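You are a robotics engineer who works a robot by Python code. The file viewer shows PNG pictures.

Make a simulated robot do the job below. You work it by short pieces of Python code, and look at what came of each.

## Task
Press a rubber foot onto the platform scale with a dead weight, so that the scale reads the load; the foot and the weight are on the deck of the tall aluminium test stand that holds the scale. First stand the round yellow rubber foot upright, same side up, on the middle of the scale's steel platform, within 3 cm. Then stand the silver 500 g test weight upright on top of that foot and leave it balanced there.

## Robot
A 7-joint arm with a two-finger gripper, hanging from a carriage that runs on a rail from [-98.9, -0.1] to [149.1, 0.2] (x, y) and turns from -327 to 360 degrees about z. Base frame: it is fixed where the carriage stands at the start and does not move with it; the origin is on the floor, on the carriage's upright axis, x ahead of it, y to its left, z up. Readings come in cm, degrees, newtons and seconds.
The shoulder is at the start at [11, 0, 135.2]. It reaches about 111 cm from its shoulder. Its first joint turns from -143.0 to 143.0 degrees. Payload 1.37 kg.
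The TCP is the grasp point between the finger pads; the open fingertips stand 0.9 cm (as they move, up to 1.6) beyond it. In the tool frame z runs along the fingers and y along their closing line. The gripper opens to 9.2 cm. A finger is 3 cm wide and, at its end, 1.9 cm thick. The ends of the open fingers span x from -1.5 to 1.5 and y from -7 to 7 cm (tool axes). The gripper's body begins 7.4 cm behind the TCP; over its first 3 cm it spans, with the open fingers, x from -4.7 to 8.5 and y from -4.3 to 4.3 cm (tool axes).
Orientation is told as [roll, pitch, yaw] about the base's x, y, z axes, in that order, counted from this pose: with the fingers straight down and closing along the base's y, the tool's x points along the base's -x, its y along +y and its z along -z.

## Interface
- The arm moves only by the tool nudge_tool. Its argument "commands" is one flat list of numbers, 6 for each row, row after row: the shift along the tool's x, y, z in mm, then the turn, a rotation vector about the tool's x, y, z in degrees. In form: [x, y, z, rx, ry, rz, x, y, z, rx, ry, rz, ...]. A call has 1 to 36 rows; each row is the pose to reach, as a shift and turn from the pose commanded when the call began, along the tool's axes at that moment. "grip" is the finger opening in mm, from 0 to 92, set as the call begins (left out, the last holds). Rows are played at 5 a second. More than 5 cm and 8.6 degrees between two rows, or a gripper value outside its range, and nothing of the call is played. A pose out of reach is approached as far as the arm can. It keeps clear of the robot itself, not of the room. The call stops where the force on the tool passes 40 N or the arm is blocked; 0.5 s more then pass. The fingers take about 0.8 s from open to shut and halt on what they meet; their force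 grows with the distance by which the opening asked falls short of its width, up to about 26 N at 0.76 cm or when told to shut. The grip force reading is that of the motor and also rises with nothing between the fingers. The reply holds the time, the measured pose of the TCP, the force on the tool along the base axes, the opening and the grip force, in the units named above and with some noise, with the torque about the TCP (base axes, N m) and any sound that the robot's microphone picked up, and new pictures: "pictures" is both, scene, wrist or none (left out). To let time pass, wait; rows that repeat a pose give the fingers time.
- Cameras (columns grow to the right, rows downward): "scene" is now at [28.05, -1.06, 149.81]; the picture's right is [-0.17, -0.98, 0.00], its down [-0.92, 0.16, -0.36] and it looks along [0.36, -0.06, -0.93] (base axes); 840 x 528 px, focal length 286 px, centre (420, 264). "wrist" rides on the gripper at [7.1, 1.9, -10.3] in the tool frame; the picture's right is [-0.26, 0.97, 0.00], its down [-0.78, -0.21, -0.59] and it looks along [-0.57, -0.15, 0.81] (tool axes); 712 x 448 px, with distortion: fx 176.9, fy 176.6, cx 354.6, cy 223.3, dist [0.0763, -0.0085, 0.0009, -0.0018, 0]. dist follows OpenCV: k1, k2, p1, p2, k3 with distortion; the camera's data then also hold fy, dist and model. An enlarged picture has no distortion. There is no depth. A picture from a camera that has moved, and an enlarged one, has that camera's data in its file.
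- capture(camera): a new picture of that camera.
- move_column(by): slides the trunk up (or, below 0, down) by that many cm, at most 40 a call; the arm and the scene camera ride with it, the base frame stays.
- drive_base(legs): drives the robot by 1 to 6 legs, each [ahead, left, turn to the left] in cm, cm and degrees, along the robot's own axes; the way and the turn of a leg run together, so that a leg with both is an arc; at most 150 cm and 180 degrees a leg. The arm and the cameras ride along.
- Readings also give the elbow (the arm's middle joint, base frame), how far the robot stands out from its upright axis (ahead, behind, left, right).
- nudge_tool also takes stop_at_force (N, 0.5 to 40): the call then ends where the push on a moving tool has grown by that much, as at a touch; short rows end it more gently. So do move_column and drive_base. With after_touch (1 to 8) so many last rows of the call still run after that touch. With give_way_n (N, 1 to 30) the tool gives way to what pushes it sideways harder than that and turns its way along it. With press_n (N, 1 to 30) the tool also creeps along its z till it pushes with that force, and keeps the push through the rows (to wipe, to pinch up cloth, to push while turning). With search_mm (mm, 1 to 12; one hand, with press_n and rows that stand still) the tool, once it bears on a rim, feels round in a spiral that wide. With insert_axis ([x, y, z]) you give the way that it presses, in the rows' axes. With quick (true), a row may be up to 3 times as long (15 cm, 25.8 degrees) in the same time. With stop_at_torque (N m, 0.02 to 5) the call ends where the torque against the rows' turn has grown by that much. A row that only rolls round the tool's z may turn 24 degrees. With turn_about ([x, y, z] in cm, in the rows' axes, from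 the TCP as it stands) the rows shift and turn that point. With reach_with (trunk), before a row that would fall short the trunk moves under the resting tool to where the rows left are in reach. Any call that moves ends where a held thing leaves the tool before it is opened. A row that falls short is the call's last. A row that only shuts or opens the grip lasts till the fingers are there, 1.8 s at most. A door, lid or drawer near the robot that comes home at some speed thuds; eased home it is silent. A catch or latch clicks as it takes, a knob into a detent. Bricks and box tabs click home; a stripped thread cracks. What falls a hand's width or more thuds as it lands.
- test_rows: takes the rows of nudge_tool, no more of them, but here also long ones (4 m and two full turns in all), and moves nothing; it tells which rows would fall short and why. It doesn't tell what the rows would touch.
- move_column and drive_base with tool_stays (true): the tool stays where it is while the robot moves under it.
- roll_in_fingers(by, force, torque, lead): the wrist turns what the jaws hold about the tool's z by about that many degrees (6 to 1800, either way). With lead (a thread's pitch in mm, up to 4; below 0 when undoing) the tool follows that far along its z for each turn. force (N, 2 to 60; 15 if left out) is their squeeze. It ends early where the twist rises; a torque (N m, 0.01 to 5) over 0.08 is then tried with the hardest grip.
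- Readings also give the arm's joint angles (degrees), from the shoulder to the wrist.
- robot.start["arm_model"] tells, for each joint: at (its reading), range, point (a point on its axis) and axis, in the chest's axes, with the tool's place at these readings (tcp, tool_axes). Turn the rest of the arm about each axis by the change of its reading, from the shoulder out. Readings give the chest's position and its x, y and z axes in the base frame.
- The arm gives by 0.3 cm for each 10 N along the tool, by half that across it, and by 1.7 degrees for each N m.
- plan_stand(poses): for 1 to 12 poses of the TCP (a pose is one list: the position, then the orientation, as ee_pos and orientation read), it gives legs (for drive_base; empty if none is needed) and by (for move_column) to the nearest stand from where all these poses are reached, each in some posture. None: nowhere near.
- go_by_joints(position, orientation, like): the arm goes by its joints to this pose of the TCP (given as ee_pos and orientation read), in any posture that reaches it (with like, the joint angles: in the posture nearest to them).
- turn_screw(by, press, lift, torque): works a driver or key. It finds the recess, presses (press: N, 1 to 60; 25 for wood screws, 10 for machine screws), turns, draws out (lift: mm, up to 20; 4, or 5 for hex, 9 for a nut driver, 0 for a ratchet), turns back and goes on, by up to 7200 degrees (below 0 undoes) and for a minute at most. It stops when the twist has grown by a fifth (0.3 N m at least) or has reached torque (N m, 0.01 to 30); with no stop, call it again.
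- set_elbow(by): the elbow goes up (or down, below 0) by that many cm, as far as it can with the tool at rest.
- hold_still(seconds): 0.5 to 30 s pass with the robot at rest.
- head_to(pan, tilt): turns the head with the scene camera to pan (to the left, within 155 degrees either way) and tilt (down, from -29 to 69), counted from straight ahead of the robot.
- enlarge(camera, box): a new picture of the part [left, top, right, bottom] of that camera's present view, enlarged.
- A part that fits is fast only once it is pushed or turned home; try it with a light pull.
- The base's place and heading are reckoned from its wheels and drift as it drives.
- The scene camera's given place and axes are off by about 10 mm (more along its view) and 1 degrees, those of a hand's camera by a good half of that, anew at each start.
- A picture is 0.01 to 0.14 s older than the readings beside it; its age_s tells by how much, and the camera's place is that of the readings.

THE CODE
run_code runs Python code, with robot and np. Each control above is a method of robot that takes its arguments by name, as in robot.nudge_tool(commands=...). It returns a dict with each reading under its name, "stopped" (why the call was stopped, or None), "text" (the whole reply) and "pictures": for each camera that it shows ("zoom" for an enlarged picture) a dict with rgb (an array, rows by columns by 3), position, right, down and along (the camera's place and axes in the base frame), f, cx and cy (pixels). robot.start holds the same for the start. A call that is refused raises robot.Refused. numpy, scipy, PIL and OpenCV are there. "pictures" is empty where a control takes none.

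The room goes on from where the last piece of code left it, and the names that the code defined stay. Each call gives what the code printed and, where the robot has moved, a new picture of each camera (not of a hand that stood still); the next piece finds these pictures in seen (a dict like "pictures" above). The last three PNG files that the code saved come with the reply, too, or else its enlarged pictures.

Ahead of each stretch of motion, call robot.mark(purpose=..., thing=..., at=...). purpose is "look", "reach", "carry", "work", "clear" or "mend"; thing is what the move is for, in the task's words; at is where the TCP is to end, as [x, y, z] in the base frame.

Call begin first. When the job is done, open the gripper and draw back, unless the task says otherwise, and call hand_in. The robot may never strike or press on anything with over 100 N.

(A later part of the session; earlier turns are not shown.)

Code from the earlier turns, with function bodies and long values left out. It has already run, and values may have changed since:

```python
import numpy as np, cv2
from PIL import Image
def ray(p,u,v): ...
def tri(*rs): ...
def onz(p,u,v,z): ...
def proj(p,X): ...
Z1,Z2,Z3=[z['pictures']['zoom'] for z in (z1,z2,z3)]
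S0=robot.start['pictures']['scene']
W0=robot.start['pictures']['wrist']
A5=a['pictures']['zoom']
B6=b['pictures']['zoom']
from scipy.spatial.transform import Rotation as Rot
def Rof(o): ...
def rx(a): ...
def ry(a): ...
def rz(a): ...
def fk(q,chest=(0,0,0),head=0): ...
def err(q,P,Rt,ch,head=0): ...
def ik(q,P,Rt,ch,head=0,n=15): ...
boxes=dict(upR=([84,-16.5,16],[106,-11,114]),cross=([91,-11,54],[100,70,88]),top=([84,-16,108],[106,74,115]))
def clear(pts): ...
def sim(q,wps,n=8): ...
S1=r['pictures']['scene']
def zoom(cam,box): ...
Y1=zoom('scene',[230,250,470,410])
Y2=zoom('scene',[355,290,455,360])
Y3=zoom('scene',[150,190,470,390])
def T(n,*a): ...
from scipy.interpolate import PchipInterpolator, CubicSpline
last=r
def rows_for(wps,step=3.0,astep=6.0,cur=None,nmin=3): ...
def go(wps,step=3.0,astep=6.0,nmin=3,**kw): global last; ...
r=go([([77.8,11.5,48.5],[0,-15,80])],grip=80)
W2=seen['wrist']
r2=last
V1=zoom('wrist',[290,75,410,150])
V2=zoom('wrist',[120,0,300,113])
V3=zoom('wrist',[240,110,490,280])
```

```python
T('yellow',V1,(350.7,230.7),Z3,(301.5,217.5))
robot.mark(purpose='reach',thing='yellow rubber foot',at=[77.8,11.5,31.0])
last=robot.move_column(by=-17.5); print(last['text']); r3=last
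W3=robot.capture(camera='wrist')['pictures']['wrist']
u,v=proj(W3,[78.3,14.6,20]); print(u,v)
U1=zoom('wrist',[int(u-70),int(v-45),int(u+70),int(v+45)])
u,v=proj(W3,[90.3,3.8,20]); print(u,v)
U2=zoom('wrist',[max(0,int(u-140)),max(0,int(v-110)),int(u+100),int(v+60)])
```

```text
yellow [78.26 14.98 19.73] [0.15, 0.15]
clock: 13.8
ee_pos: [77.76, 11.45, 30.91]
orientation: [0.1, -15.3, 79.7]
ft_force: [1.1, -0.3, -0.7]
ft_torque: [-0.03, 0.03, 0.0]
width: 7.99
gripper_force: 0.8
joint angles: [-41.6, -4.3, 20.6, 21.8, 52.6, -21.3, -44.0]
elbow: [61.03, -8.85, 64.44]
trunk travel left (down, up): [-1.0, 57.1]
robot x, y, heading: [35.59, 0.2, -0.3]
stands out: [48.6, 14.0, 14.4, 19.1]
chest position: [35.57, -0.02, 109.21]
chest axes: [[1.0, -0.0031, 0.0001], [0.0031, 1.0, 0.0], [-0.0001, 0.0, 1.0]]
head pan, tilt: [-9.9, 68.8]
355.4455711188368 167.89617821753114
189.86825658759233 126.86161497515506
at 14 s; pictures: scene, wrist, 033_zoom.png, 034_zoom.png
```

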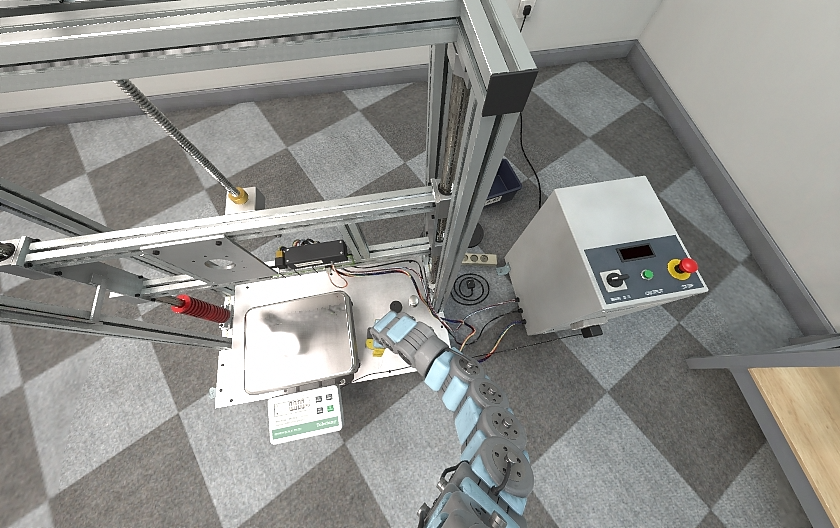

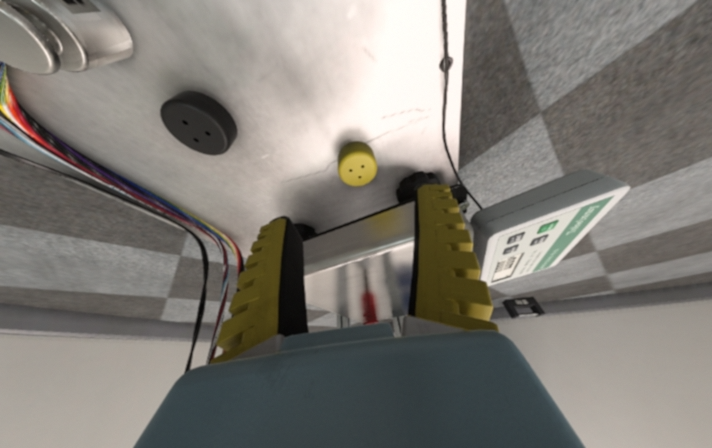

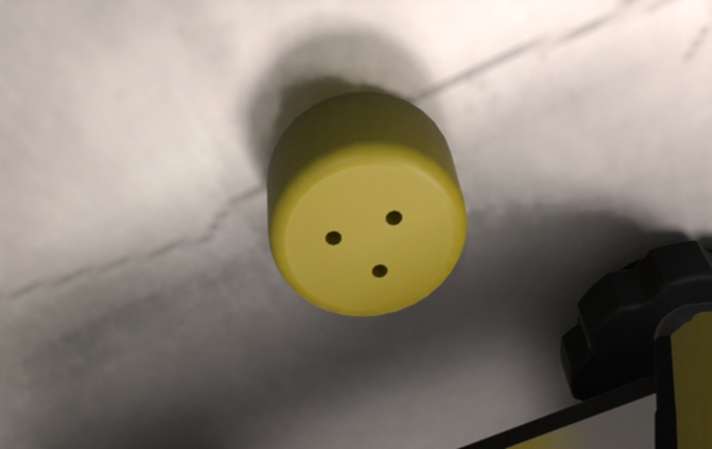

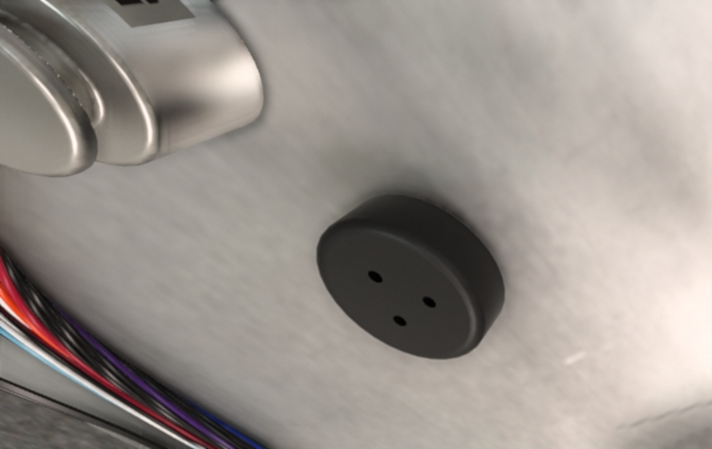

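```python
from scipy.optimize import least_squares
r0=robot.start
def tag(p,rd,kind,pre=False):
    p['_P']=np.array(rd['ee_pos'],float);p['_R']=Rof(rd['orientation']);p['_k']=kind;p['_pre']=pre;return p
for p in (Z1,Z2,A5,S0): tag(p,r0,'s',True)
for p in (Z3,B6,W0): tag(p,r0,'w',True)
for p in (Y1,Y2,Y3): tag(p,r2,'s')
for p in (V1,V2,V3,W2): tag(p,r2,'w')
for p in (U1,U2,W3): tag(p,r3,'w')
def corr(p,x):
    q=dict(p); C=np.array([p['right'],p['down'],p['along']]).T
    e=x[0:6] if p['_k']=='w' else x[6:12]
    pos=p['position']+C@e[:3]; C=C@Rot.from_rotvec(e[3:],degrees=True).as_matrix()
    if p['_pre']:
        Rz_=rz(x[14]); pos=Rz_@pos+np.array([x[12],x[13],0]); C=Rz_@C
    q['position']=pos;q['right'],q['down'],q['along']=C.T
    return q
obs={}
for i in range(3):
    obs['y%d'%i]=[(Z2,[(218,381),(239.5,368),(239.5,391)][i]),(Y2,[(204.7,428.5),(228,412.7),(228.5,440.5)][i]),(Z3,[(311,215.5),(293.7,225.5),(300,210.5)][i]),(V1,[(360.3,260.3),(322,225.3),(370,206.3)][i]),(U1,[(379.5,270.7),(333.3,238),(394,217.7)][i])]
    obs['b%d'%i]=[(Z2,[(366,174),(388,181.5),(369.5,195.5)][i]),(Y2,[(364,177.5),(388,187),(368,204)][i]),(V2,[(478.5,319.7),(464.7,270.3),(509.5,299)][i]),(U2,[(399.7,320.5),(375.3,276.5),(429.3,301.7)][i])]
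obs['sf']=[(Z1,(531,339)),(Y1,(564,402)),(Z3,(251,99)),(W2,(402,35.5)),(W3,(446.5,63))]
obs['sb']=[(Z1,(378,103)),(Z3,(345,389)),(V3,(121,257.5))]
obs['sbl']=[(Z1,(155,135)),(V3,(272,385))]
obs['lev']=[(Z1,(409.5,353.5)),(Y1,(430.5,430)),(Z3,(531,38)),(V3,(515,95.5))]
obs['sr']=[(Z2,(651,305)),(Y2,(677,323)),(Z3,(17,279))]
obs['sbr']=[(Z1,(588,73)),(W2,(100,66))]
obs['green']=[(Z1,(379,406)),(Y1,(398.5,506)),(V3,(646,123))]
obs['wt']=[(Z2,(479,133)),(Y2,(490,141))]
def ba(extra=None):
    names=list(obs); X0=np.array([tri(*[ray(p,*uv) for p,uv in obs[n]])[0] for n in names])
    def res(v):
        x=v[:15];X=v[15:].reshape(-1,3);out=[x/np.array([.35,.35,.5,.35,.35,.35,.6,.6,1,.6,.6,.6,.4,.15,.15])]
        for n,Xi in zip(names,X):
            for p,uv in obs[n]:
                o,d=ray(corr(p,x),*uv); w=Xi-o; dist=np.linalg.norm(w)
                out.append(np.cross(d,w)/np.hypot(0.05,0.0015*dist))
        if extra: out.append(extra(x))
        return np.concatenate(out)
    s=least_squares(res,np.r_[np.zeros(15),X0.ravel()])
    sd=np.sqrt(np.diag(np.linalg.inv(s.jac.T@s.jac)))
    print('cost',s.cost,'\nx',s.x[:15],'\nsd',sd[:15])
    X=dict(zip(names,s.x[15:].reshape(-1,3)))
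    for n,e in zip(names,sd[15:].reshape(-1,3)): print(n,X[n],e)
    return s.x[:15],X
xc,X=ba()
F=np.mean([X['y%d'%i] for i in range(3)],axis=0); print('foot top',F)
def circ(c,rad,n=60):
    t=np.linspace(0,2*np.pi,n,endpoint=False); return np.array(c)+rad*np.c_[np.cos(t),np.sin(t),0*t]
def overlay(p,ptsets,fn,x=None):
    im=np.ascontiguousarray(p['rgb']).copy(); q=corr(p,xc if x is None else x)
    for pts,col in zip(ptsets,[(255,0,0),(0,0,255),(0,200,0),(255,0,255),(0,255,255)]*3):
        for P in pts:
            u,v=proj(q,P)
            if abs(u)<5000 and abs(v)<5000: cv2.circle(im,(int(round(u)),int(round(v))),1,col,-1)
    Image.fromarray(im).save(fn)
overlay(U1,[circ(F-[0,0,.3],2.5),circ(F-[0,0,3.0],2.5)],'o1.png')
U3=tag(zoom('wrist',[220,160,500,340]),r3,'w')
fp=[U3['_P']+U3['_R']@np.array([x_,y_,z_]) for y_ in (-4,4) for x_ in np.linspace(-1.5,1.5,7) for z_ in (0,1.1)]+[U3['_P']+U3['_R']@np.array([1.5,y_,z_]) for y_ in (-4,4) for z_ in np.linspace(-4,1.1,12)]
overlay(U3,[fp],'o2.png')
```

```text
cost 5.208856037443472 
x [ 0.073 -0.037 -0.316 -0.403  0.34  -0.294 -0.004  0.058  0.603 -0.213 -0.181  0.     0.008  0.085  0.012] 
sd [0.162 0.277 0.292 0.141 0.196 0.173 0.523 0.505 0.6   0.216 0.229 0.256 0.192 0.129 0.105]
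y0 [78.122 15.972 20.318] [0.158 0.227 0.449]
b0 [90.808  4.767 20.393] [0.201 0.191 0.454]
y1 [78.739 14.507 20.412] [0.159 0.221 0.453]
b1 [90.011  3.43  20.399] [0.2   0.187 0.459]
y2 [77.185 14.66  20.449] [0.155 0.22  0.453]
b2 [89.198  4.771 20.451] [0.2   0.187 0.463]
sf [66.696 10.27  17.606] [0.141 0.178 0.453]
sb [109.48   29.492  17.413] [0.429 0.409 0.563]
sbl [109.652  64.258  17.608] [0.476 0.68  0.61 ]
lev [66.283 26.827 21.809] [0.173 0.284 0.469]
sr [ 79.419 -12.247  17.91 ] [0.29  0.164 0.643]
sbr [108.613  -4.468  18.042] [0.919 0.292 1.139]
green [58.584 30.34  26.412] [0.227 0.318 0.472]
wt [91.078 -2.999 23.302] [0.43  0.221 1.248]
foot top [78.015 15.046 20.393]
at 14 s; pictures: o1.png, o2.png
```

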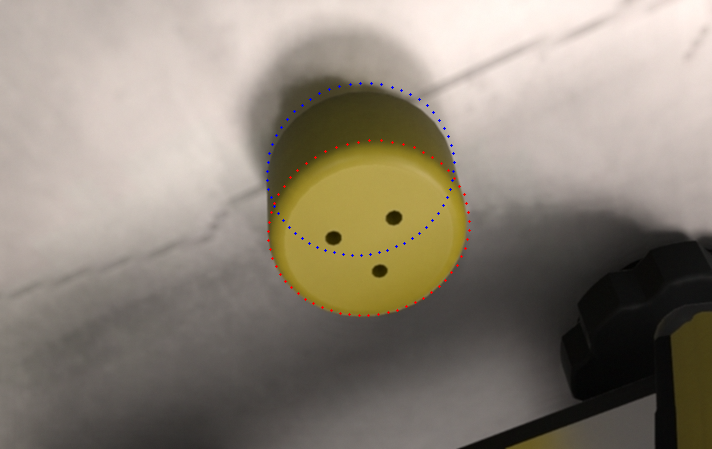

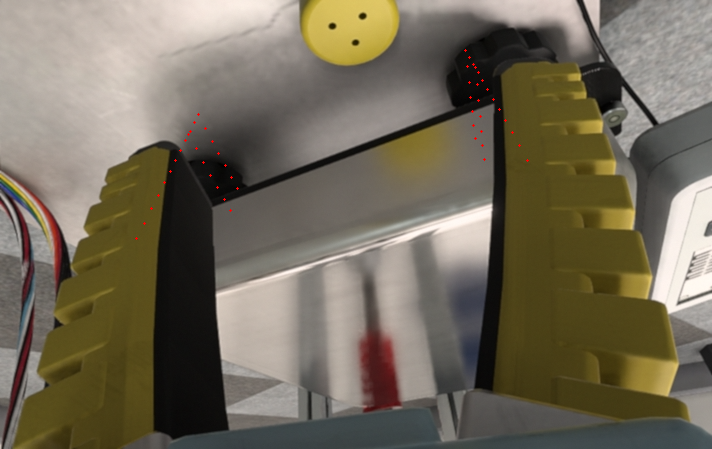

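```python
def toolray(p,u,v,x=None):
    o,d=ray(corr(p,xc if x is None else x),u,v); return p['_R'].T@(o-p['_P']),p['_R'].T@d
def onx(p,u,v,x0):
    o,d=toolray(p,u,v); return (o+d*(x0-o[0])/d[0]).round(2)
print('left pad near edge',[onx(U3,*uv,1.5) for uv in [(176,148),(168,200),(161,260),(160,340),(163,425)]])
print('left pad far edge',[onx(U3,*uv,-1.5) for uv in [(200,178),(212,207),(215,260),(219,340),(228,425)]])
print('right pad near edge',[onx(U3,*uv,1.5) for uv in [(496,72),(494,130),(493,200),(487,280),(476,388)]])
print('open: right',[onx(B6,*uv,1.5) for uv in [(340,155),(330,200),(320,270),(308,340),(293,415)]])
Ua=zoom('wrist',[220,200,350,350]);Ub=zoom('wrist',[390,170,510,340])
```

```text
left pad near edge [array([ 1.5 , -4.17, -0.62]), array([ 1.5 , -3.63, -2.9 ]), array([ 1.5 , -3.14, -4.79]), array([ 1.5 , -2.52, -6.58]), array([ 1.5 , -2.  , -7.91])]
left pad far edge [array([-1.5 , -5.65,  2.19]), array([-1.5 , -4.72,  0.36]), array([-1.5 , -4.03, -2.06]), array([-1.5 , -3.29, -4.65]), array([-1.5 , -2.64, -6.6 ])]
right pad near edge [array([ 1.5 ,  4.39, -0.51]), array([ 1.5 ,  3.7 , -2.87]), array([ 1.5 ,  3.15, -4.87]), array([ 1.5 ,  2.64, -6.47]), array([ 1.5 ,  2.13, -7.96])]
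open: right [array([ 1.5 ,  5.64, -0.23]), array([ 1.5 ,  4.65, -2.4 ]), array([ 1.5 ,  3.69, -4.81]), array([ 1.5 ,  2.99, -6.45]), array([ 1.5 ,  2.42, -7.72])]
at 14 s; pictures: 037_zoom.png, 038_zoom.png
```

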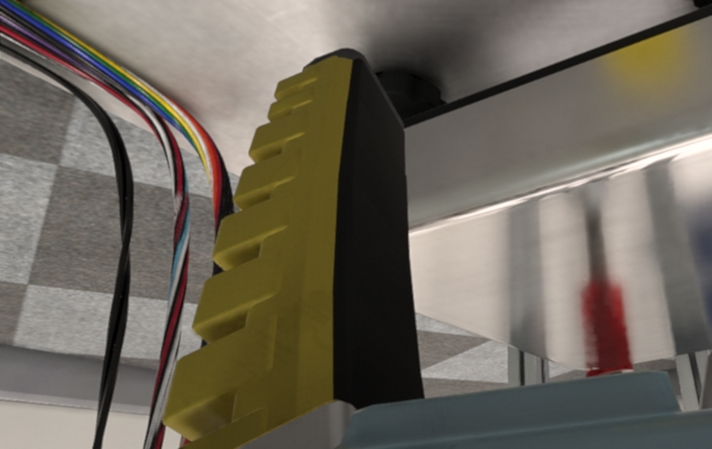

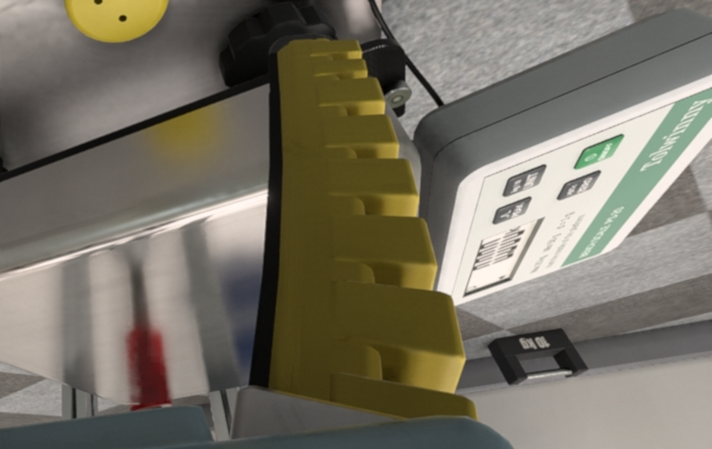

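```python
robot.mark(purpose='reach',thing='yellow rubber foot',at=[78.0,14.85,19.9])
r4=go([([77.9,14.0,23.2],[0,-15,80])],step=2.0)
W4=tag(robot.capture(camera='wrist')['pictures']['wrist'],r4,'w')
u,v=proj(W4,F)
Q1=tag(zoom('wrist',[int(u-80),int(v-60),int(u+80),int(v+45)]),r4,'w')
Q2=tag(zoom('wrist',[0,70,260,250]),r4,'w')
print([proj(corr(Q1,xc),X['y%d'%i]) for i in range(3)],[proj(corr(Q2,xc),X['b%d'%i]) for i in range(3)])
```

```text
clock: 15.7
ee_pos: [77.88, 14.06, 23.1]
orientation: [-0.2, -14.9, 80.5]
ft_force: [-0.2, 0.7, -0.7]
ft_torque: [0.01, 0.03, 0.02]
width: 7.99
gripper_force: 0.8
joint angles: [-50.2, -1.2, 14.9, 15.1, 48.0, -17.2, -54.1]
elbow: [61.54, -3.03, 60.82]
joints allow a turn about the tool's z of: [350.0, -130.0]
trunk travel left (down, up): [-1.0, 57.1]
robot x, y, heading: [35.59, 0.2, -0.3]
stands out: [48.7, 14.0, 16.9, 13.3]
chest position: [35.56, -0.02, 109.21]
chest axes: [[1.0, -0.0031, 0.0], [0.0031, 1.0, 0.0], [0.0, 0.0, 1.0]]
head pan, tilt: [-9.9, 68.8]
[array([362.129, 282.235]), array([304.513, 250.449]), array([380.331, 230.189])] [array([211.915, 234.59 ]), array([143.369, 172.471]), array([246.405, 209.52 ])]
at 16 s; pictures: scene, wrist, 042_zoom.png, 043_zoom.png
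```

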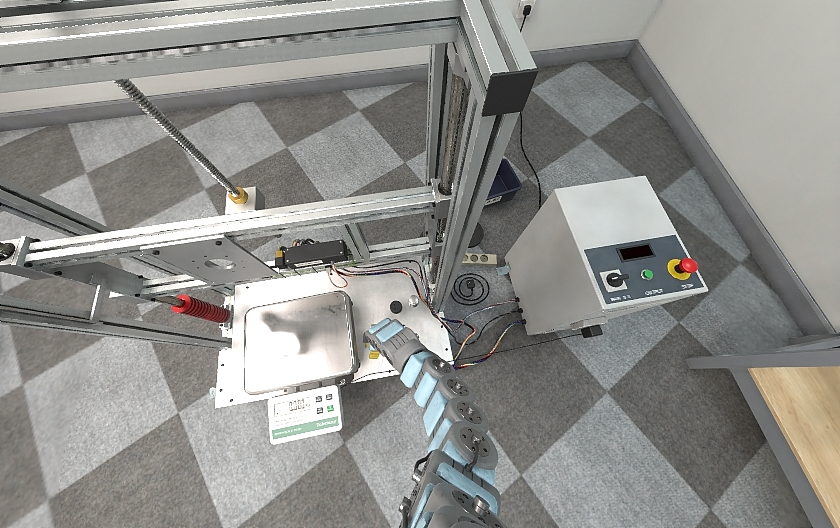

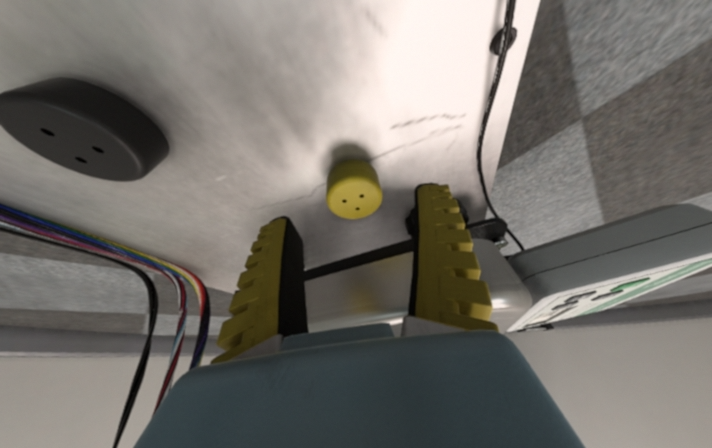

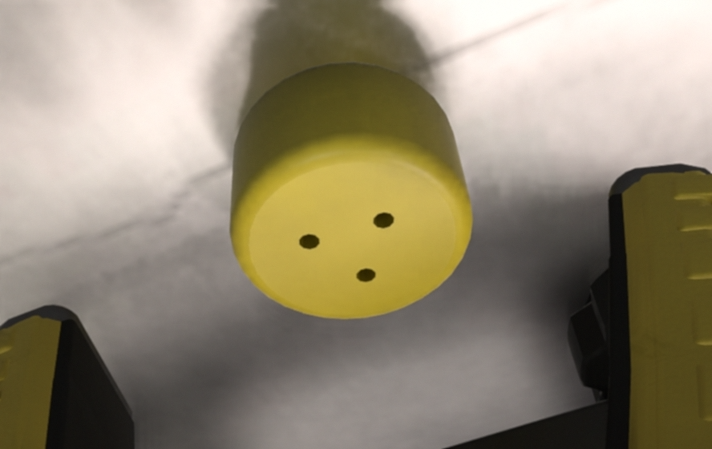

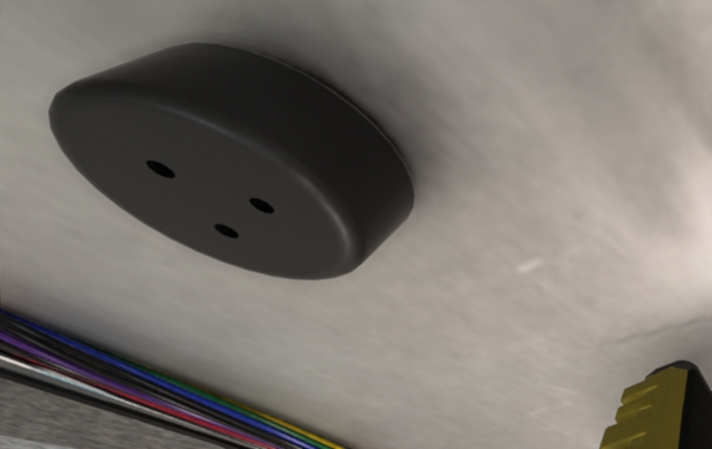

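```python
print(W4['position'],seen['wrist']['position'],Q1['position'],W4['along'],seen['wrist']['along'])
for i in range(3):
    obs['y%d'%i].append((Q1,[(366,275),(309.3,241.3),(383.5,220)][i]))
    obs['b%d'%i].append((Q2,[(226.5,231),(160.5,169.3),(262,205.5)][i]))
obs['sf'].append((W4,(503.5,41)))
xc,X=ba()
F=np.mean([X['y%d'%i] for i in range(3)],axis=0); print('foot top',F)
overlay(Q1,[circ(F-[0,0,.4],2.45),circ(F-[0,0,2.7],2.45)],'o1.png')
Q1b=tag(zoom('wrist',[int(u-80),int(v-60),int(u+80),int(v+45)]),r4,'w')
overlay(Q1b,[circ(F-[0,0,.4],2.45),circ(F-[0,0,2.7],2.45)],'o2.png')
P1=tag(zoom('scene',[220,275,400,415]),r4,'s'); Image.fromarray(P1['rgb']).save('o3.png')
```

```text
[74.38  5.13 31.09] [74.38  5.13 31.09] [74.38  5.13 31.09] [ 0.28   0.721 -0.634] [ 0.28   0.721 -0.634]
cost 15.072636584952972 
x [ 0.047 -0.077 -0.137 -0.464  0.495 -0.309 -0.077 -0.04  -0.01  -0.183 -0.245 -0.1   -0.302  0.054 -0.014] 
sd [0.151 0.273 0.286 0.098 0.181 0.171 0.522 0.506 0.558 0.213 0.226 0.252 0.165 0.129 0.105]
y0 [78.16  16.314 19.83 ] [0.15  0.195 0.406]
b0 [91.067  4.994 19.858] [0.16  0.179 0.391]
y1 [78.802 14.857 19.857] [0.151 0.192 0.41 ]
b1 [90.267  3.634 19.857] [0.157 0.177 0.391]
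y2 [77.227 15.008 19.881] [0.148 0.192 0.411]
b2 [89.466  4.999 19.864] [0.158 0.175 0.392]
sf [66.614 10.503 17.101] [0.139 0.153 0.408]
sb [109.695  29.918  17.038] [0.408 0.388 0.548]
sbl [109.839  65.005  17.222] [0.465 0.651 0.597]
lev [66.178 27.22  21.358] [0.172 0.249 0.443]
sr [ 79.577 -12.208  17.235] [0.29  0.165 0.622]
sbr [109.033  -4.298  17.435] [0.921 0.289 1.136]
green [58.421 30.713 26.053] [0.224 0.291 0.459]
wt [91.272 -2.825 22.861] [0.431 0.217 1.251]
foot top [78.063 15.393 19.856]
at 16 s; pictures: o1.png, o2.png, o3.png
```

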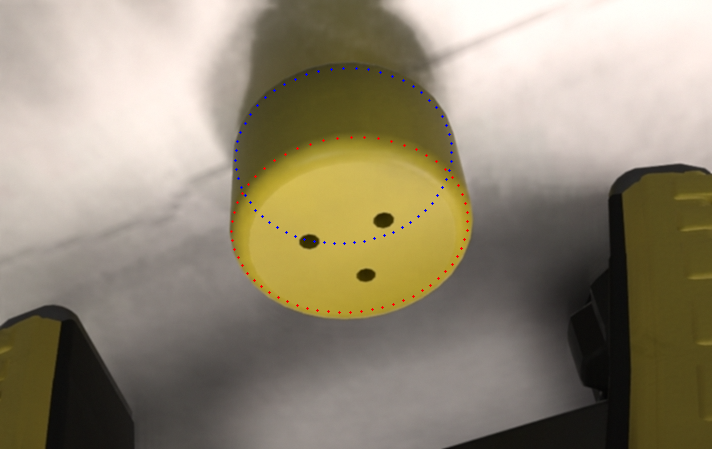

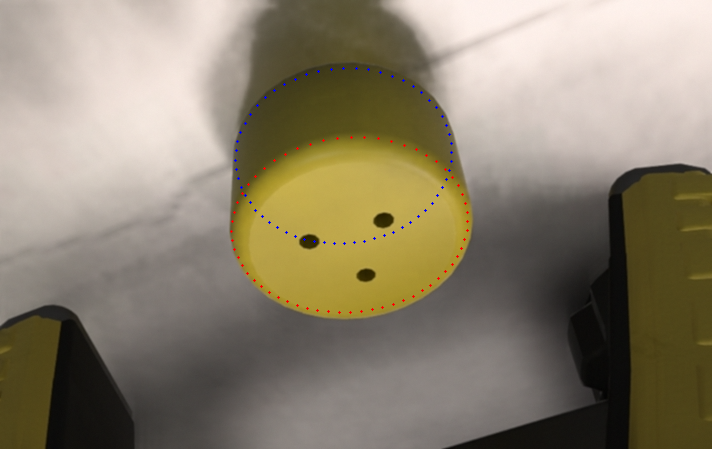

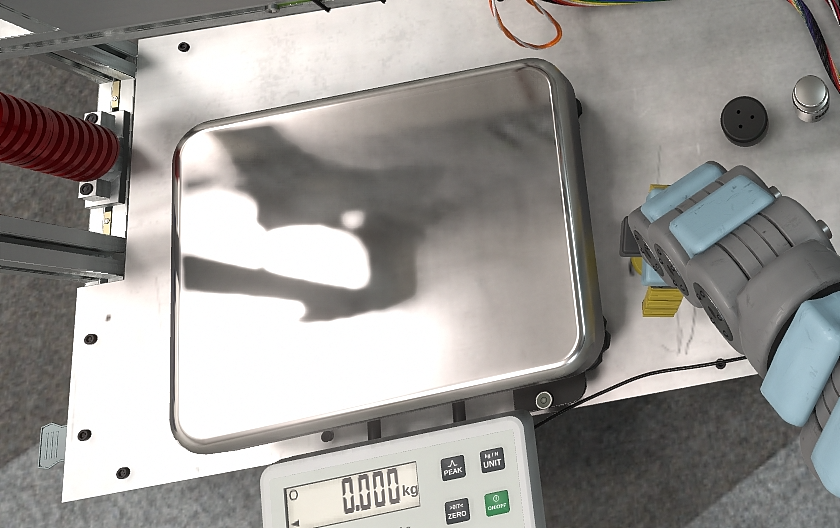

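```python
def rrect(cx,cy,z,a,b,rad,n=10):
    out=[]
    for sx,sy,t0 in [(1,1,0),(-1,1,90),(-1,-1,180),(1,-1,270)]:
        for t in np.radians(np.linspace(t0,t0+90,6)): out.append([cx+sx*(a-rad)+rad*np.cos(t),cy+sy*(b-rad)+rad*np.sin(t),z])
    for t in np.linspace(-1,1,n):
        out+=[[cx+a,cy+t*(b-rad),z],[cx-a,cy+t*(b-rad),z],[cx+t*(a-rad),cy+b,z],[cx+t*(a-rad),cy-b,z]]
    return np.array(out+[[cx,cy,z]])
for z in (27,28):
    print(z,[onz(corr(P1,xc),*uv,z) for uv in [(171,300),(360,92),(578,215),(380,415)]])
PL=rrect(82.9,39.8,27.6,15,19,3)
for i,p in enumerate((P1,V3,Z3)): overlay(p,[PL],'o%d.png'%(i+1))
robot.mark(purpose='reach',thing='yellow rubber foot',at=[78.05,15.1,19.6])
r5=go([([78.05,15.1,19.6],[0,-15,80])],step=0.6,stop_at_force=5)
if r5 and not r5['stopped']:
    last=robot.nudge_tool(commands=[0]*6,grip=42); print(last['text'])
```

```text
27 [array([80.68, 59.46, 27.  ]), array([97.79, 41.67, 27.  ]), array([81.9 , 21.19, 27.  ]), array([67.27, 40.37, 27.  ])]
28 [array([80.52, 58.88, 28.  ]), array([97.46, 41.27, 28.  ]), array([81.73, 20.97, 28.  ]), array([67.24, 39.98, 28.  ])]
clock: 18.0
ee_pos: [78.15, 15.17, 19.76]
orientation: [-0.2, -14.9, 80.0]
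ft_force: [-0.9, 0.4, 0.3]
ft_torque: [-0.01, 0.01, -0.01]
width: 7.99
gripper_force: 1.1
joint angles: [-51.3, 1.2, 12.7, 11.0, 49.2, -14.8, -62.8]
elbow: [62.87, 0.3, 59.42]
joints allow a turn about the tool's z of: [260.0, -110.0]
trunk travel left (down, up): [-1.0, 57.1]
robot x, y, heading: [35.59, 0.2, -0.3]
stands out: [49.0, 14.0, 18.0, 10.9]
chest position: [35.58, -0.01, 109.21]
chest axes: [[1.0, -0.0031, 0.0001], [0.0031, 1.0, 0.0001], [-0.0001, -0.0001, 1.0]]
head pan, tilt: [-9.9, 68.8]
clock: 19.2
ee_pos: [78.12, 15.15, 19.73]
orientation: [-0.2, -14.9, 80.0]
ft_force: [-0.5, -1.2, 1.0]
mean force: [0.21, 0.14, 0.72]
ft_torque: [-0.03, -0.03, 0.0]
width: 4.52
gripper_force: 7.9
joint angles: [-51.3, 1.2, 12.6, 11.0, 49.1, -14.8, -62.7]
elbow: [62.55, 0.06, 59.41]
joints allow a turn about the tool's z of: [260.0, -110.0]
trunk travel left (down, up): [-1.0, 57.1]
robot x, y, heading: [35.59, 0.2, -0.3]
stands out: [47.7, 14.0, 17.8, 10.9]
chest position: [35.57, -0.02, 109.21]
chest axes: [[1.0, -0.0032, 0.0], [0.0032, 1.0, 0.0], [0.0, 0.0, 1.0]]
head pan, tilt: [-9.9, 68.8]
at 19 s; pictures: scene, wrist, o1.png, o2.png, o3.png
```

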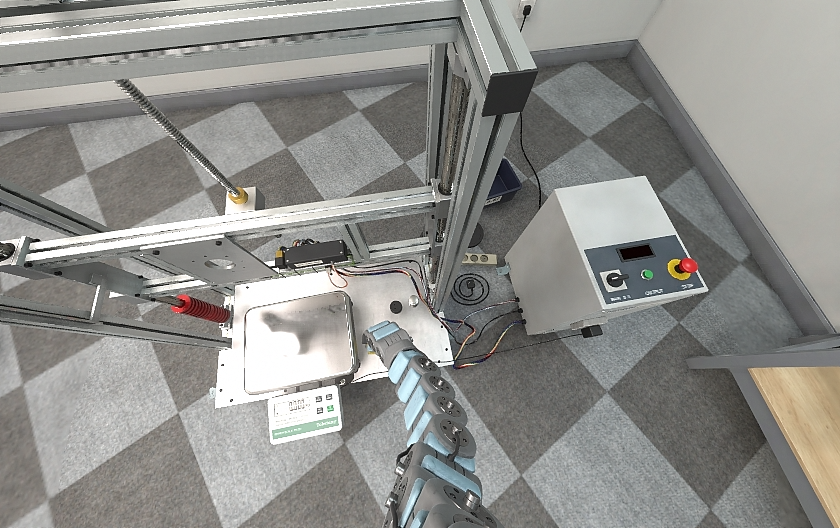

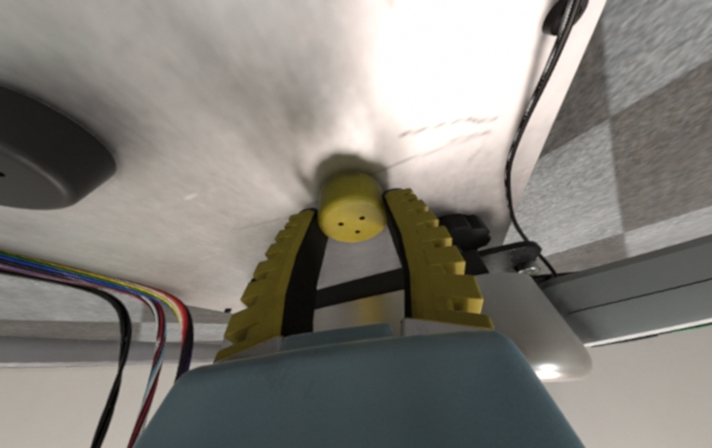

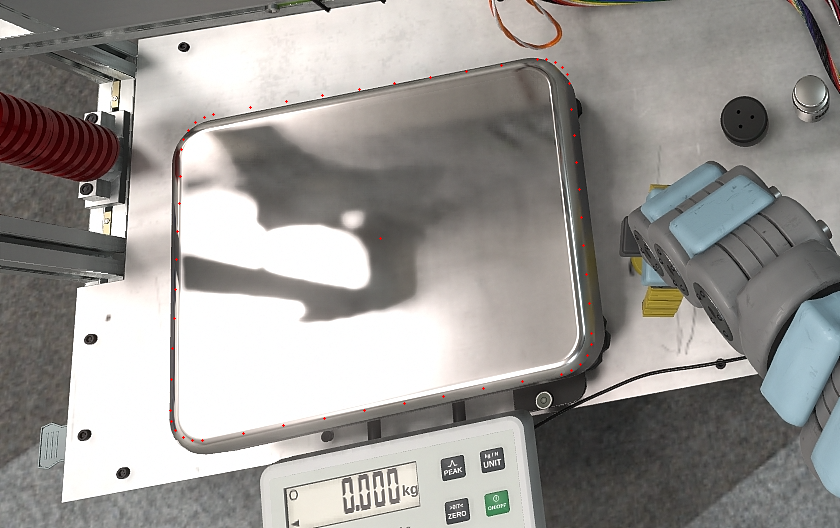

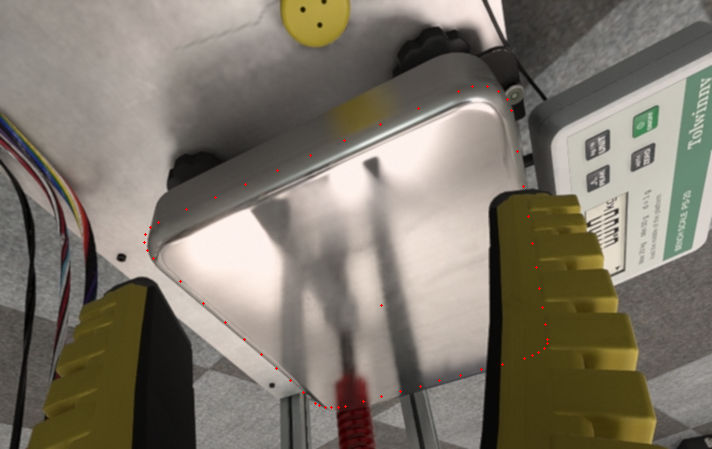

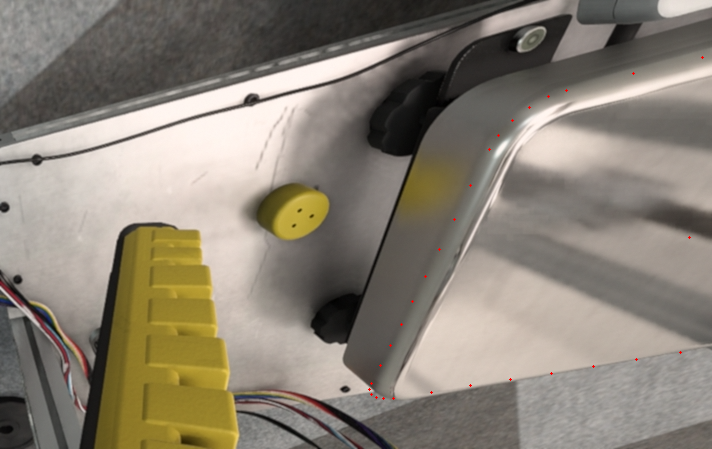

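```python
r6=last
G1=tag(zoom('wrist',[280,150,430,260]),r6,'w')
print([proj(corr(G1,xc),X['y%d'%i]) for i in range(3)])
overlay(G1,[circ(F-[0,0,.4],2.5),circ(F-[0,0,2.7],2.5),[r6['ee_pos']]],'o1.png')
q=np.array(r6['joint angles']);ch=r6['chest position']
for o in ([0,-15,80],[0,-15,55],[0,-15,35]):
    sim(q,[(r6['ee_pos'],[0,-15,80],ch),([78.1,15,34],[0,-15,80],ch),([82.6,40,35],o,ch),([82.6,40,30],o,ch)])
```

```text
[array([370.013, 336.138]), array([304.003, 305.102]), array([390.416, 283.197])]
[78.1, 15, 34] [0, -15, 80] [35.57, -0.02, 109.21] q [-40.  -4.  20.  24.  49. -24. -38.] e 0.00 elbow [62. -7. 65.] {'upR': 18.3, 'cross': 13.9, 'top': 37.4}
[82.6, 40, 35] [0, -15, 80] [35.57, -0.02, 109.21] q [-62.   7.  12.  15.  30. -23. -32.] e 0.00 elbow [68. 16. 66.] {'upR': 31.0, 'cross': 9.4, 'top': 37.4}
[82.6, 40, 30] [0, -15, 80] [35.57, -0.02, 109.21] q [-63.   9.  10.  10.  29. -19. -39.] e 0.00 elbow [68. 19. 66.] {'upR': 33.1, 'cross': 10.0, 'top': 37.3}
[78.1, 15, 34] [0, -15, 80] [35.57, -0.02, 109.21] q [-40.  -4.  20.  24.  49. -24. -38.] e 0.00 elbow [62. -7. 65.] {'upR': 18.3, 'cross': 13.9, 'top': 37.4}
[82.6, 40, 35] [0, -15, 55] [35.57, -0.02, 109.21] q [-59.   6.   8.  16.  16. -24.  -3.] e 0.00 elbow [65. 17. 65.] {'upR': 32.6, 'cross': 11.5, 'top': 37.4}
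[82.6, 40, 30] [0, -15, 55] [35.57, -0.02, 109.21] q [-60.   8.   7.  11.  15. -19.  -6.] e 0.02 elbow [66. 19. 64.] {'upR': 34.1, 'cross': 12.1, 'top': 37.4}
[78.1, 15, 34] [0, -15, 80] [35.57, -0.02, 109.21] q [-40.  -4.  20.  24.  49. -24. -38.] e 0.00 elbow [62. -7. 65.] {'upR': 18.3, 'cross': 13.9, 'top': 37.4}
[82.6, 40, 35] [0, -15, 35] [35.57, -0.02, 109.21] q [-57.   7.   4.  17.   3. -24.  19.] e 0.00 elbow [64. 19. 65.] {'upR': 34.7, 'cross': 12.4, 'top': 37.4}
[82.6, 40, 30] [0, -15, 35] [35.57, -0.02, 109.21] q [-58.   8.   4.  12.   3. -19.  19.] e 0.02 elbow [64. 20. 64.] {'upR': 35.4, 'cross': 13.4, 'top': 37.3}
at 19 s; pictures: o1.png
```

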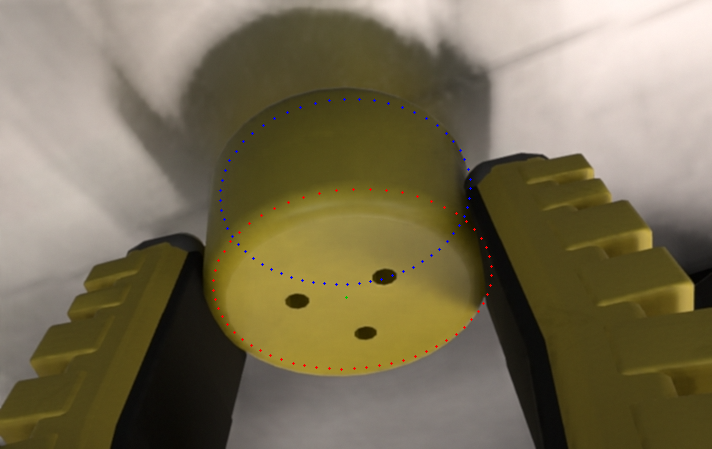

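```python
robot.mark(purpose='carry',thing='yellow rubber foot',at=[82.5,39.9,31.0])
r7=go([([78.1,15.0,29.5],[0,-15,80]),([78.6,18.5,34.5],[0,-15,76]),([81.6,35,35],[0,-15,55]),([82.5,39.9,33.0],[0,-15,50])],step=2.5,grip=39)
G2=tag(zoom('wrist',[280,150,430,260]),r7,'w')
P2=tag(zoom('scene',[220,275,400,415]),r7,'s')
```

```text
clock: 23.2
ee_pos: [82.61, 39.63, 33.04]
orientation: [-0.2, -14.7, 50.0]
ft_force: [0.0, 0.1, -1.3]
ft_torque: [-0.02, -0.03, -0.01]
width: 4.33
gripper_force: 11.3
joint angles: [-59.1, 6.9, 7.0, 14.8, 12.5, -22.0, 2.0]
elbow: [65.1, 17.69, 64.82]
joints allow a turn about the tool's z of: [180.0, -180.0]
trunk travel left (down, up): [-1.0, 57.1]
robot x, y, heading: [35.59, 0.2, -0.3]
stands out: [51.2, 14.0, 43.7, 10.6]
chest position: [35.56, -0.01, 109.18]
chest axes: [[1.0, -0.0031, 0.0], [0.0031, 1.0, 0.0001], [0.0, -0.0001, 1.0]]
head pan, tilt: [-9.9, 68.8]
at 23 s; pictures: scene, wrist, 054_zoom.png, 055_zoom.png
```

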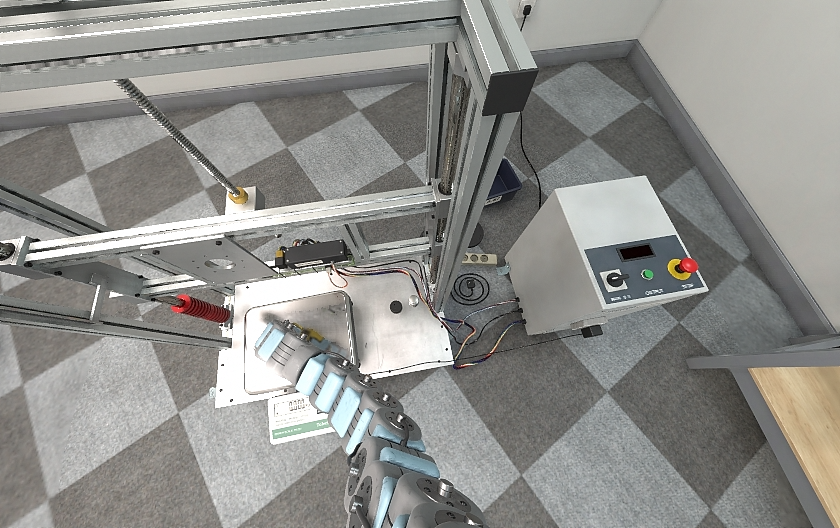

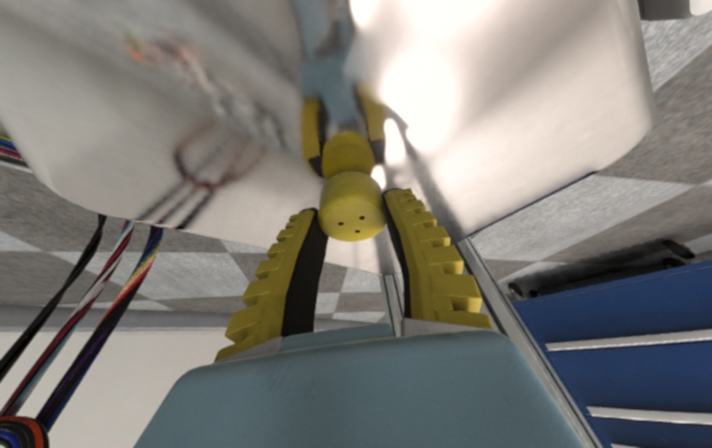

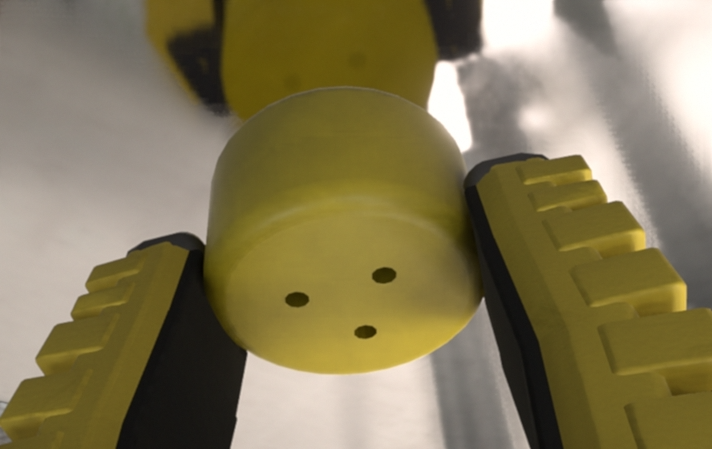

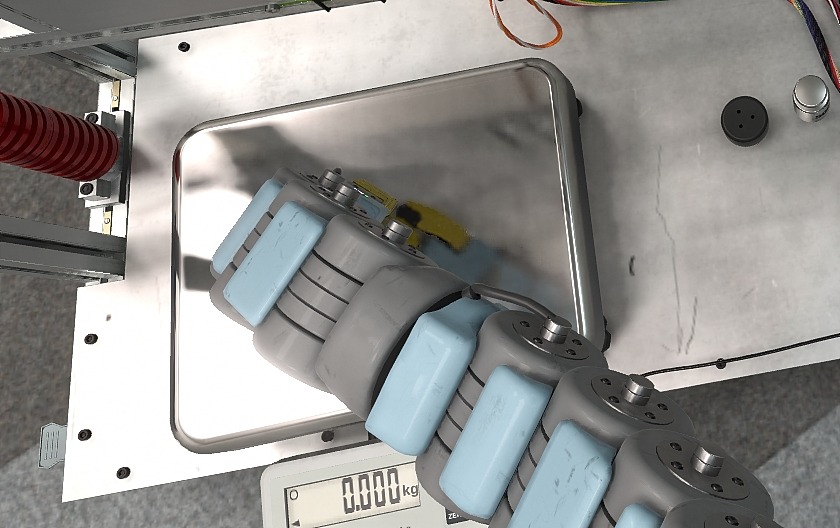

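```python
W7=tag(seen['wrist'],r7,'w')
for z in (27.5,28,28.5): print(z,[onz(corr(W7,xc),*uv,z) for uv in [(20,150),(200,236),(530,205),(645,50)]])
robot.mark(purpose='carry',thing='yellow rubber foot',at=[82.55,39.8,30.8])
r8=go([([82.55,39.8,29.8],[0,-15,50])],step=0.2,stop_at_force=2.5)
G3=tag(zoom('wrist',[280,130,430,260]),r8,'w')
D=zoom('scene',[260,380,350,445])
```

```text
27.5 [array([93.09, 20.82, 27.5 ]), array([99.11, 30.13, 27.5 ]), array([74.92, 59.37, 27.5 ]), array([66.84, 49.23, 27.5 ])]
28 [array([92.42, 21.29, 28.  ]), array([98.22, 30.26, 28.  ]), array([74.91, 58.43, 28.  ]), array([67.13, 48.65, 28.  ])]
28.5 [array([91.75, 21.76, 28.5 ]), array([97.33, 30.38, 28.5 ]), array([74.91, 57.48, 28.5 ]), array([67.43, 48.08, 28.5 ])]
clock: 26.0
ee_pos: [82.56, 39.95, 31.27]
orientation: [-0.1, -14.9, 49.9]
ft_force: [-0.8, 0.1, 0.3]
ft_torque: [0.03, -0.01, 0.01]
width: 4.33
gripper_force: 12.4
joint angles: [-59.3, 7.6, 6.5, 13.0, 12.2, -20.3, 1.0]
elbow: [65.12, 18.73, 64.65]
joints allow a turn about the tool's z of: [180.0, -170.0]
trunk travel left (down, up): [-0.9, 57.2]
robot x, y, heading: [35.59, 0.2, -0.3]
stands out: [51.1, 14.0, 43.9, 10.6]
chest position: [35.57, -0.03, 109.18]
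chest axes: [[1.0, -0.0031, 0.0], [0.0031, 1.0, 0.0], [0.0, 0.0, 1.0]]
head pan, tilt: [-9.9, 68.8]
stopped in row 11: the force on the tool changed by as much as was asked; the commanded pose now lies on the row's line, as far along as the tool got
at 26 s; pictures: scene, wrist, 059_zoom.png, 060_zoom.png
```

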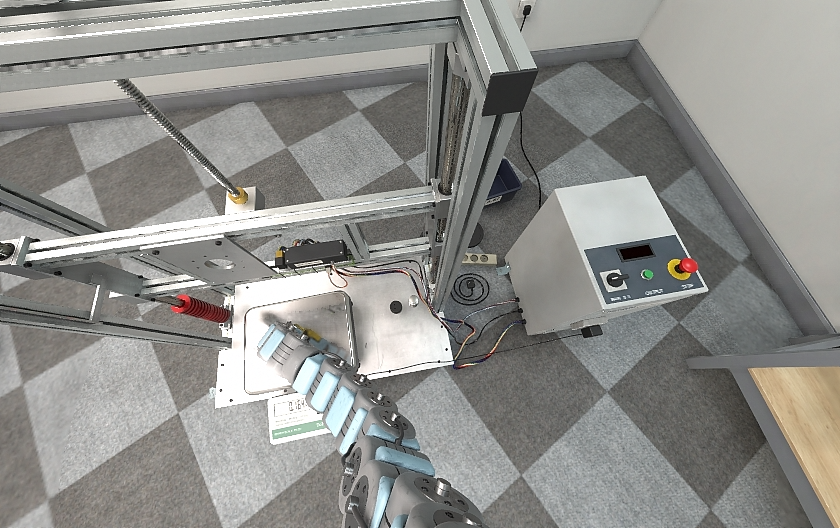

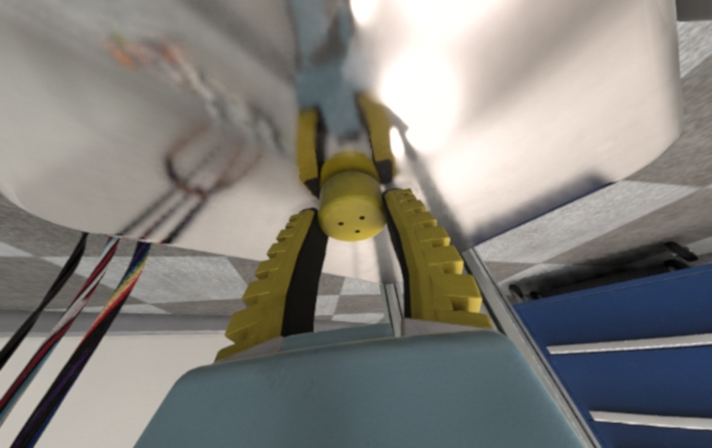

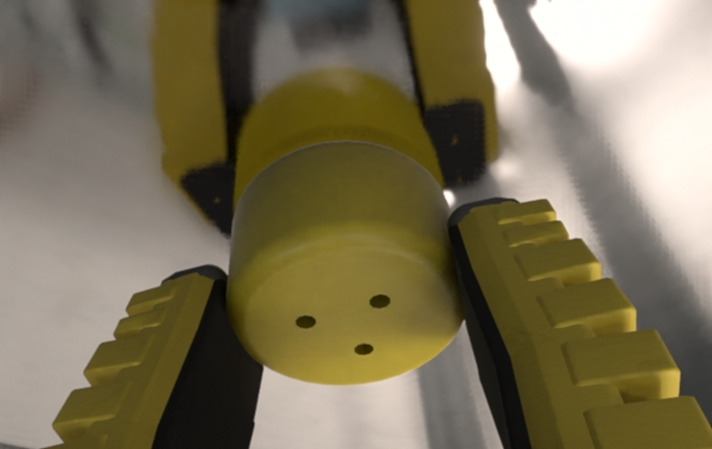

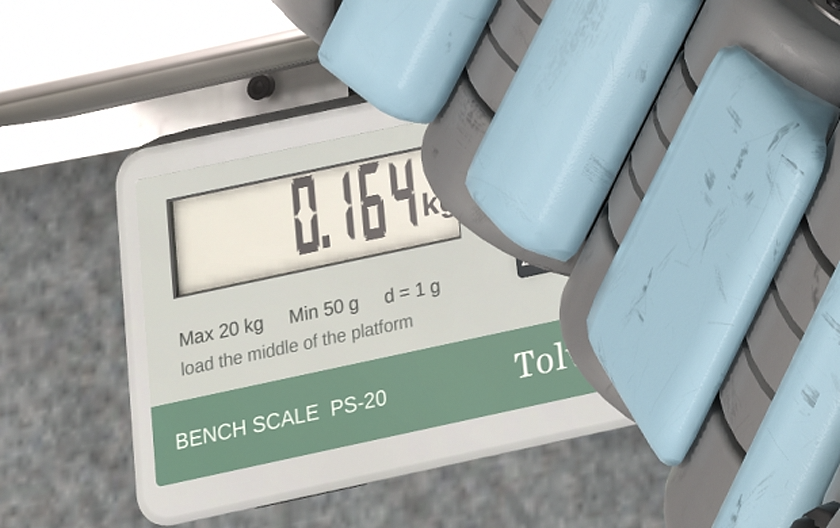

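```python
Wc=np.array([91.27,-2.85,0]); zd=16.9
def wmodel(c,zd,rb=1.9,hb=4.9,rk=1.6,ht=6.3): return [circ(c+[0,0,zd+0.1],rb),circ(c+[0,0,zd+hb],rb),circ(c+[0,0,zd+ht],rk)]
Z2b=Z2
for i,p in enumerate((U2,V2,Z2)): overlay(p,wmodel(Wc,zd) if i<2 else [m[::5] for m in wmodel(Wc,zd)],'o%d.png'%(i+1))
Image.open('o3.png').crop((400,90,580,220)).resize((900,650),Image.LANCZOS).save('o3.png')
boxes['cross']=([94.5,-11,54],[100,70,88]); boxes['loop']=([92,15,45],[98,22,60])
q=np.array(r8['joint angles']);ch=r8['chest position']
sim(q,[(r8['ee_pos'],[0,-15,50],ch),([81.7,38.8,36],[0,-15,50],ch),([79.5,28,38],[0,-15,20],ch),([81,12,36],[0,-15,-30],ch),([90.2,-0.7,29],[0,-15,-60],ch),([91.2,-2.8,20.5],[0,-15,-60],ch)])
```

```text
[81.7, 38.8, 36] [0, -15, 50] [35.57, -0.03, 109.18] q [-58.   5.   7.  19.  13. -25.   4.] e 0.01 elbow [64. 16. 65.] {'upR': 32.5, 'cross': 15.7, 'top': 37.4, 'loop': 18.7}
[79.5, 28, 38] [0, -15, 20] [35.57, -0.03, 109.18] q [-50.  -0.   5.  26.   2. -29.  31.] e 0.00 elbow [59.  8. 63.] {'upR': 31.8, 'cross': 18.8, 'top': 37.4, 'loop': 16.9}
[81, 12, 36] [0, -15, -30] [35.57, -0.03, 109.18] q [-31.  -3.   1.  27. -11. -31.  61.] e 0.00 elbow [55.  4. 62.] {'upR': 25.8, 'cross': 17.2, 'top': 37.4, 'loop': 14.5}
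[90.2, -0.7, 29] [0, -15, -60] [35.57, -0.03, 109.18] q [-14.   4.   3.  17.  -9. -25.  75.] e 0.00 elbow [66.  2. 62.] {'upR': 13.7, 'cross': 8.3, 'top': 37.4, 'loop': 11.8}
[91.2, -2.8, 20.5] [0, -15, -60] [35.57, -0.03, 109.18] q [-14.  12.   4.   0. -15. -11.  82.] e 0.02 elbow [75.  3. 64.] {'upR': 11.6, 'cross': 10.4, 'top': 34.1, 'loop': 13.3}
at 26 s; pictures: o1.png, o2.png, o3.png
```

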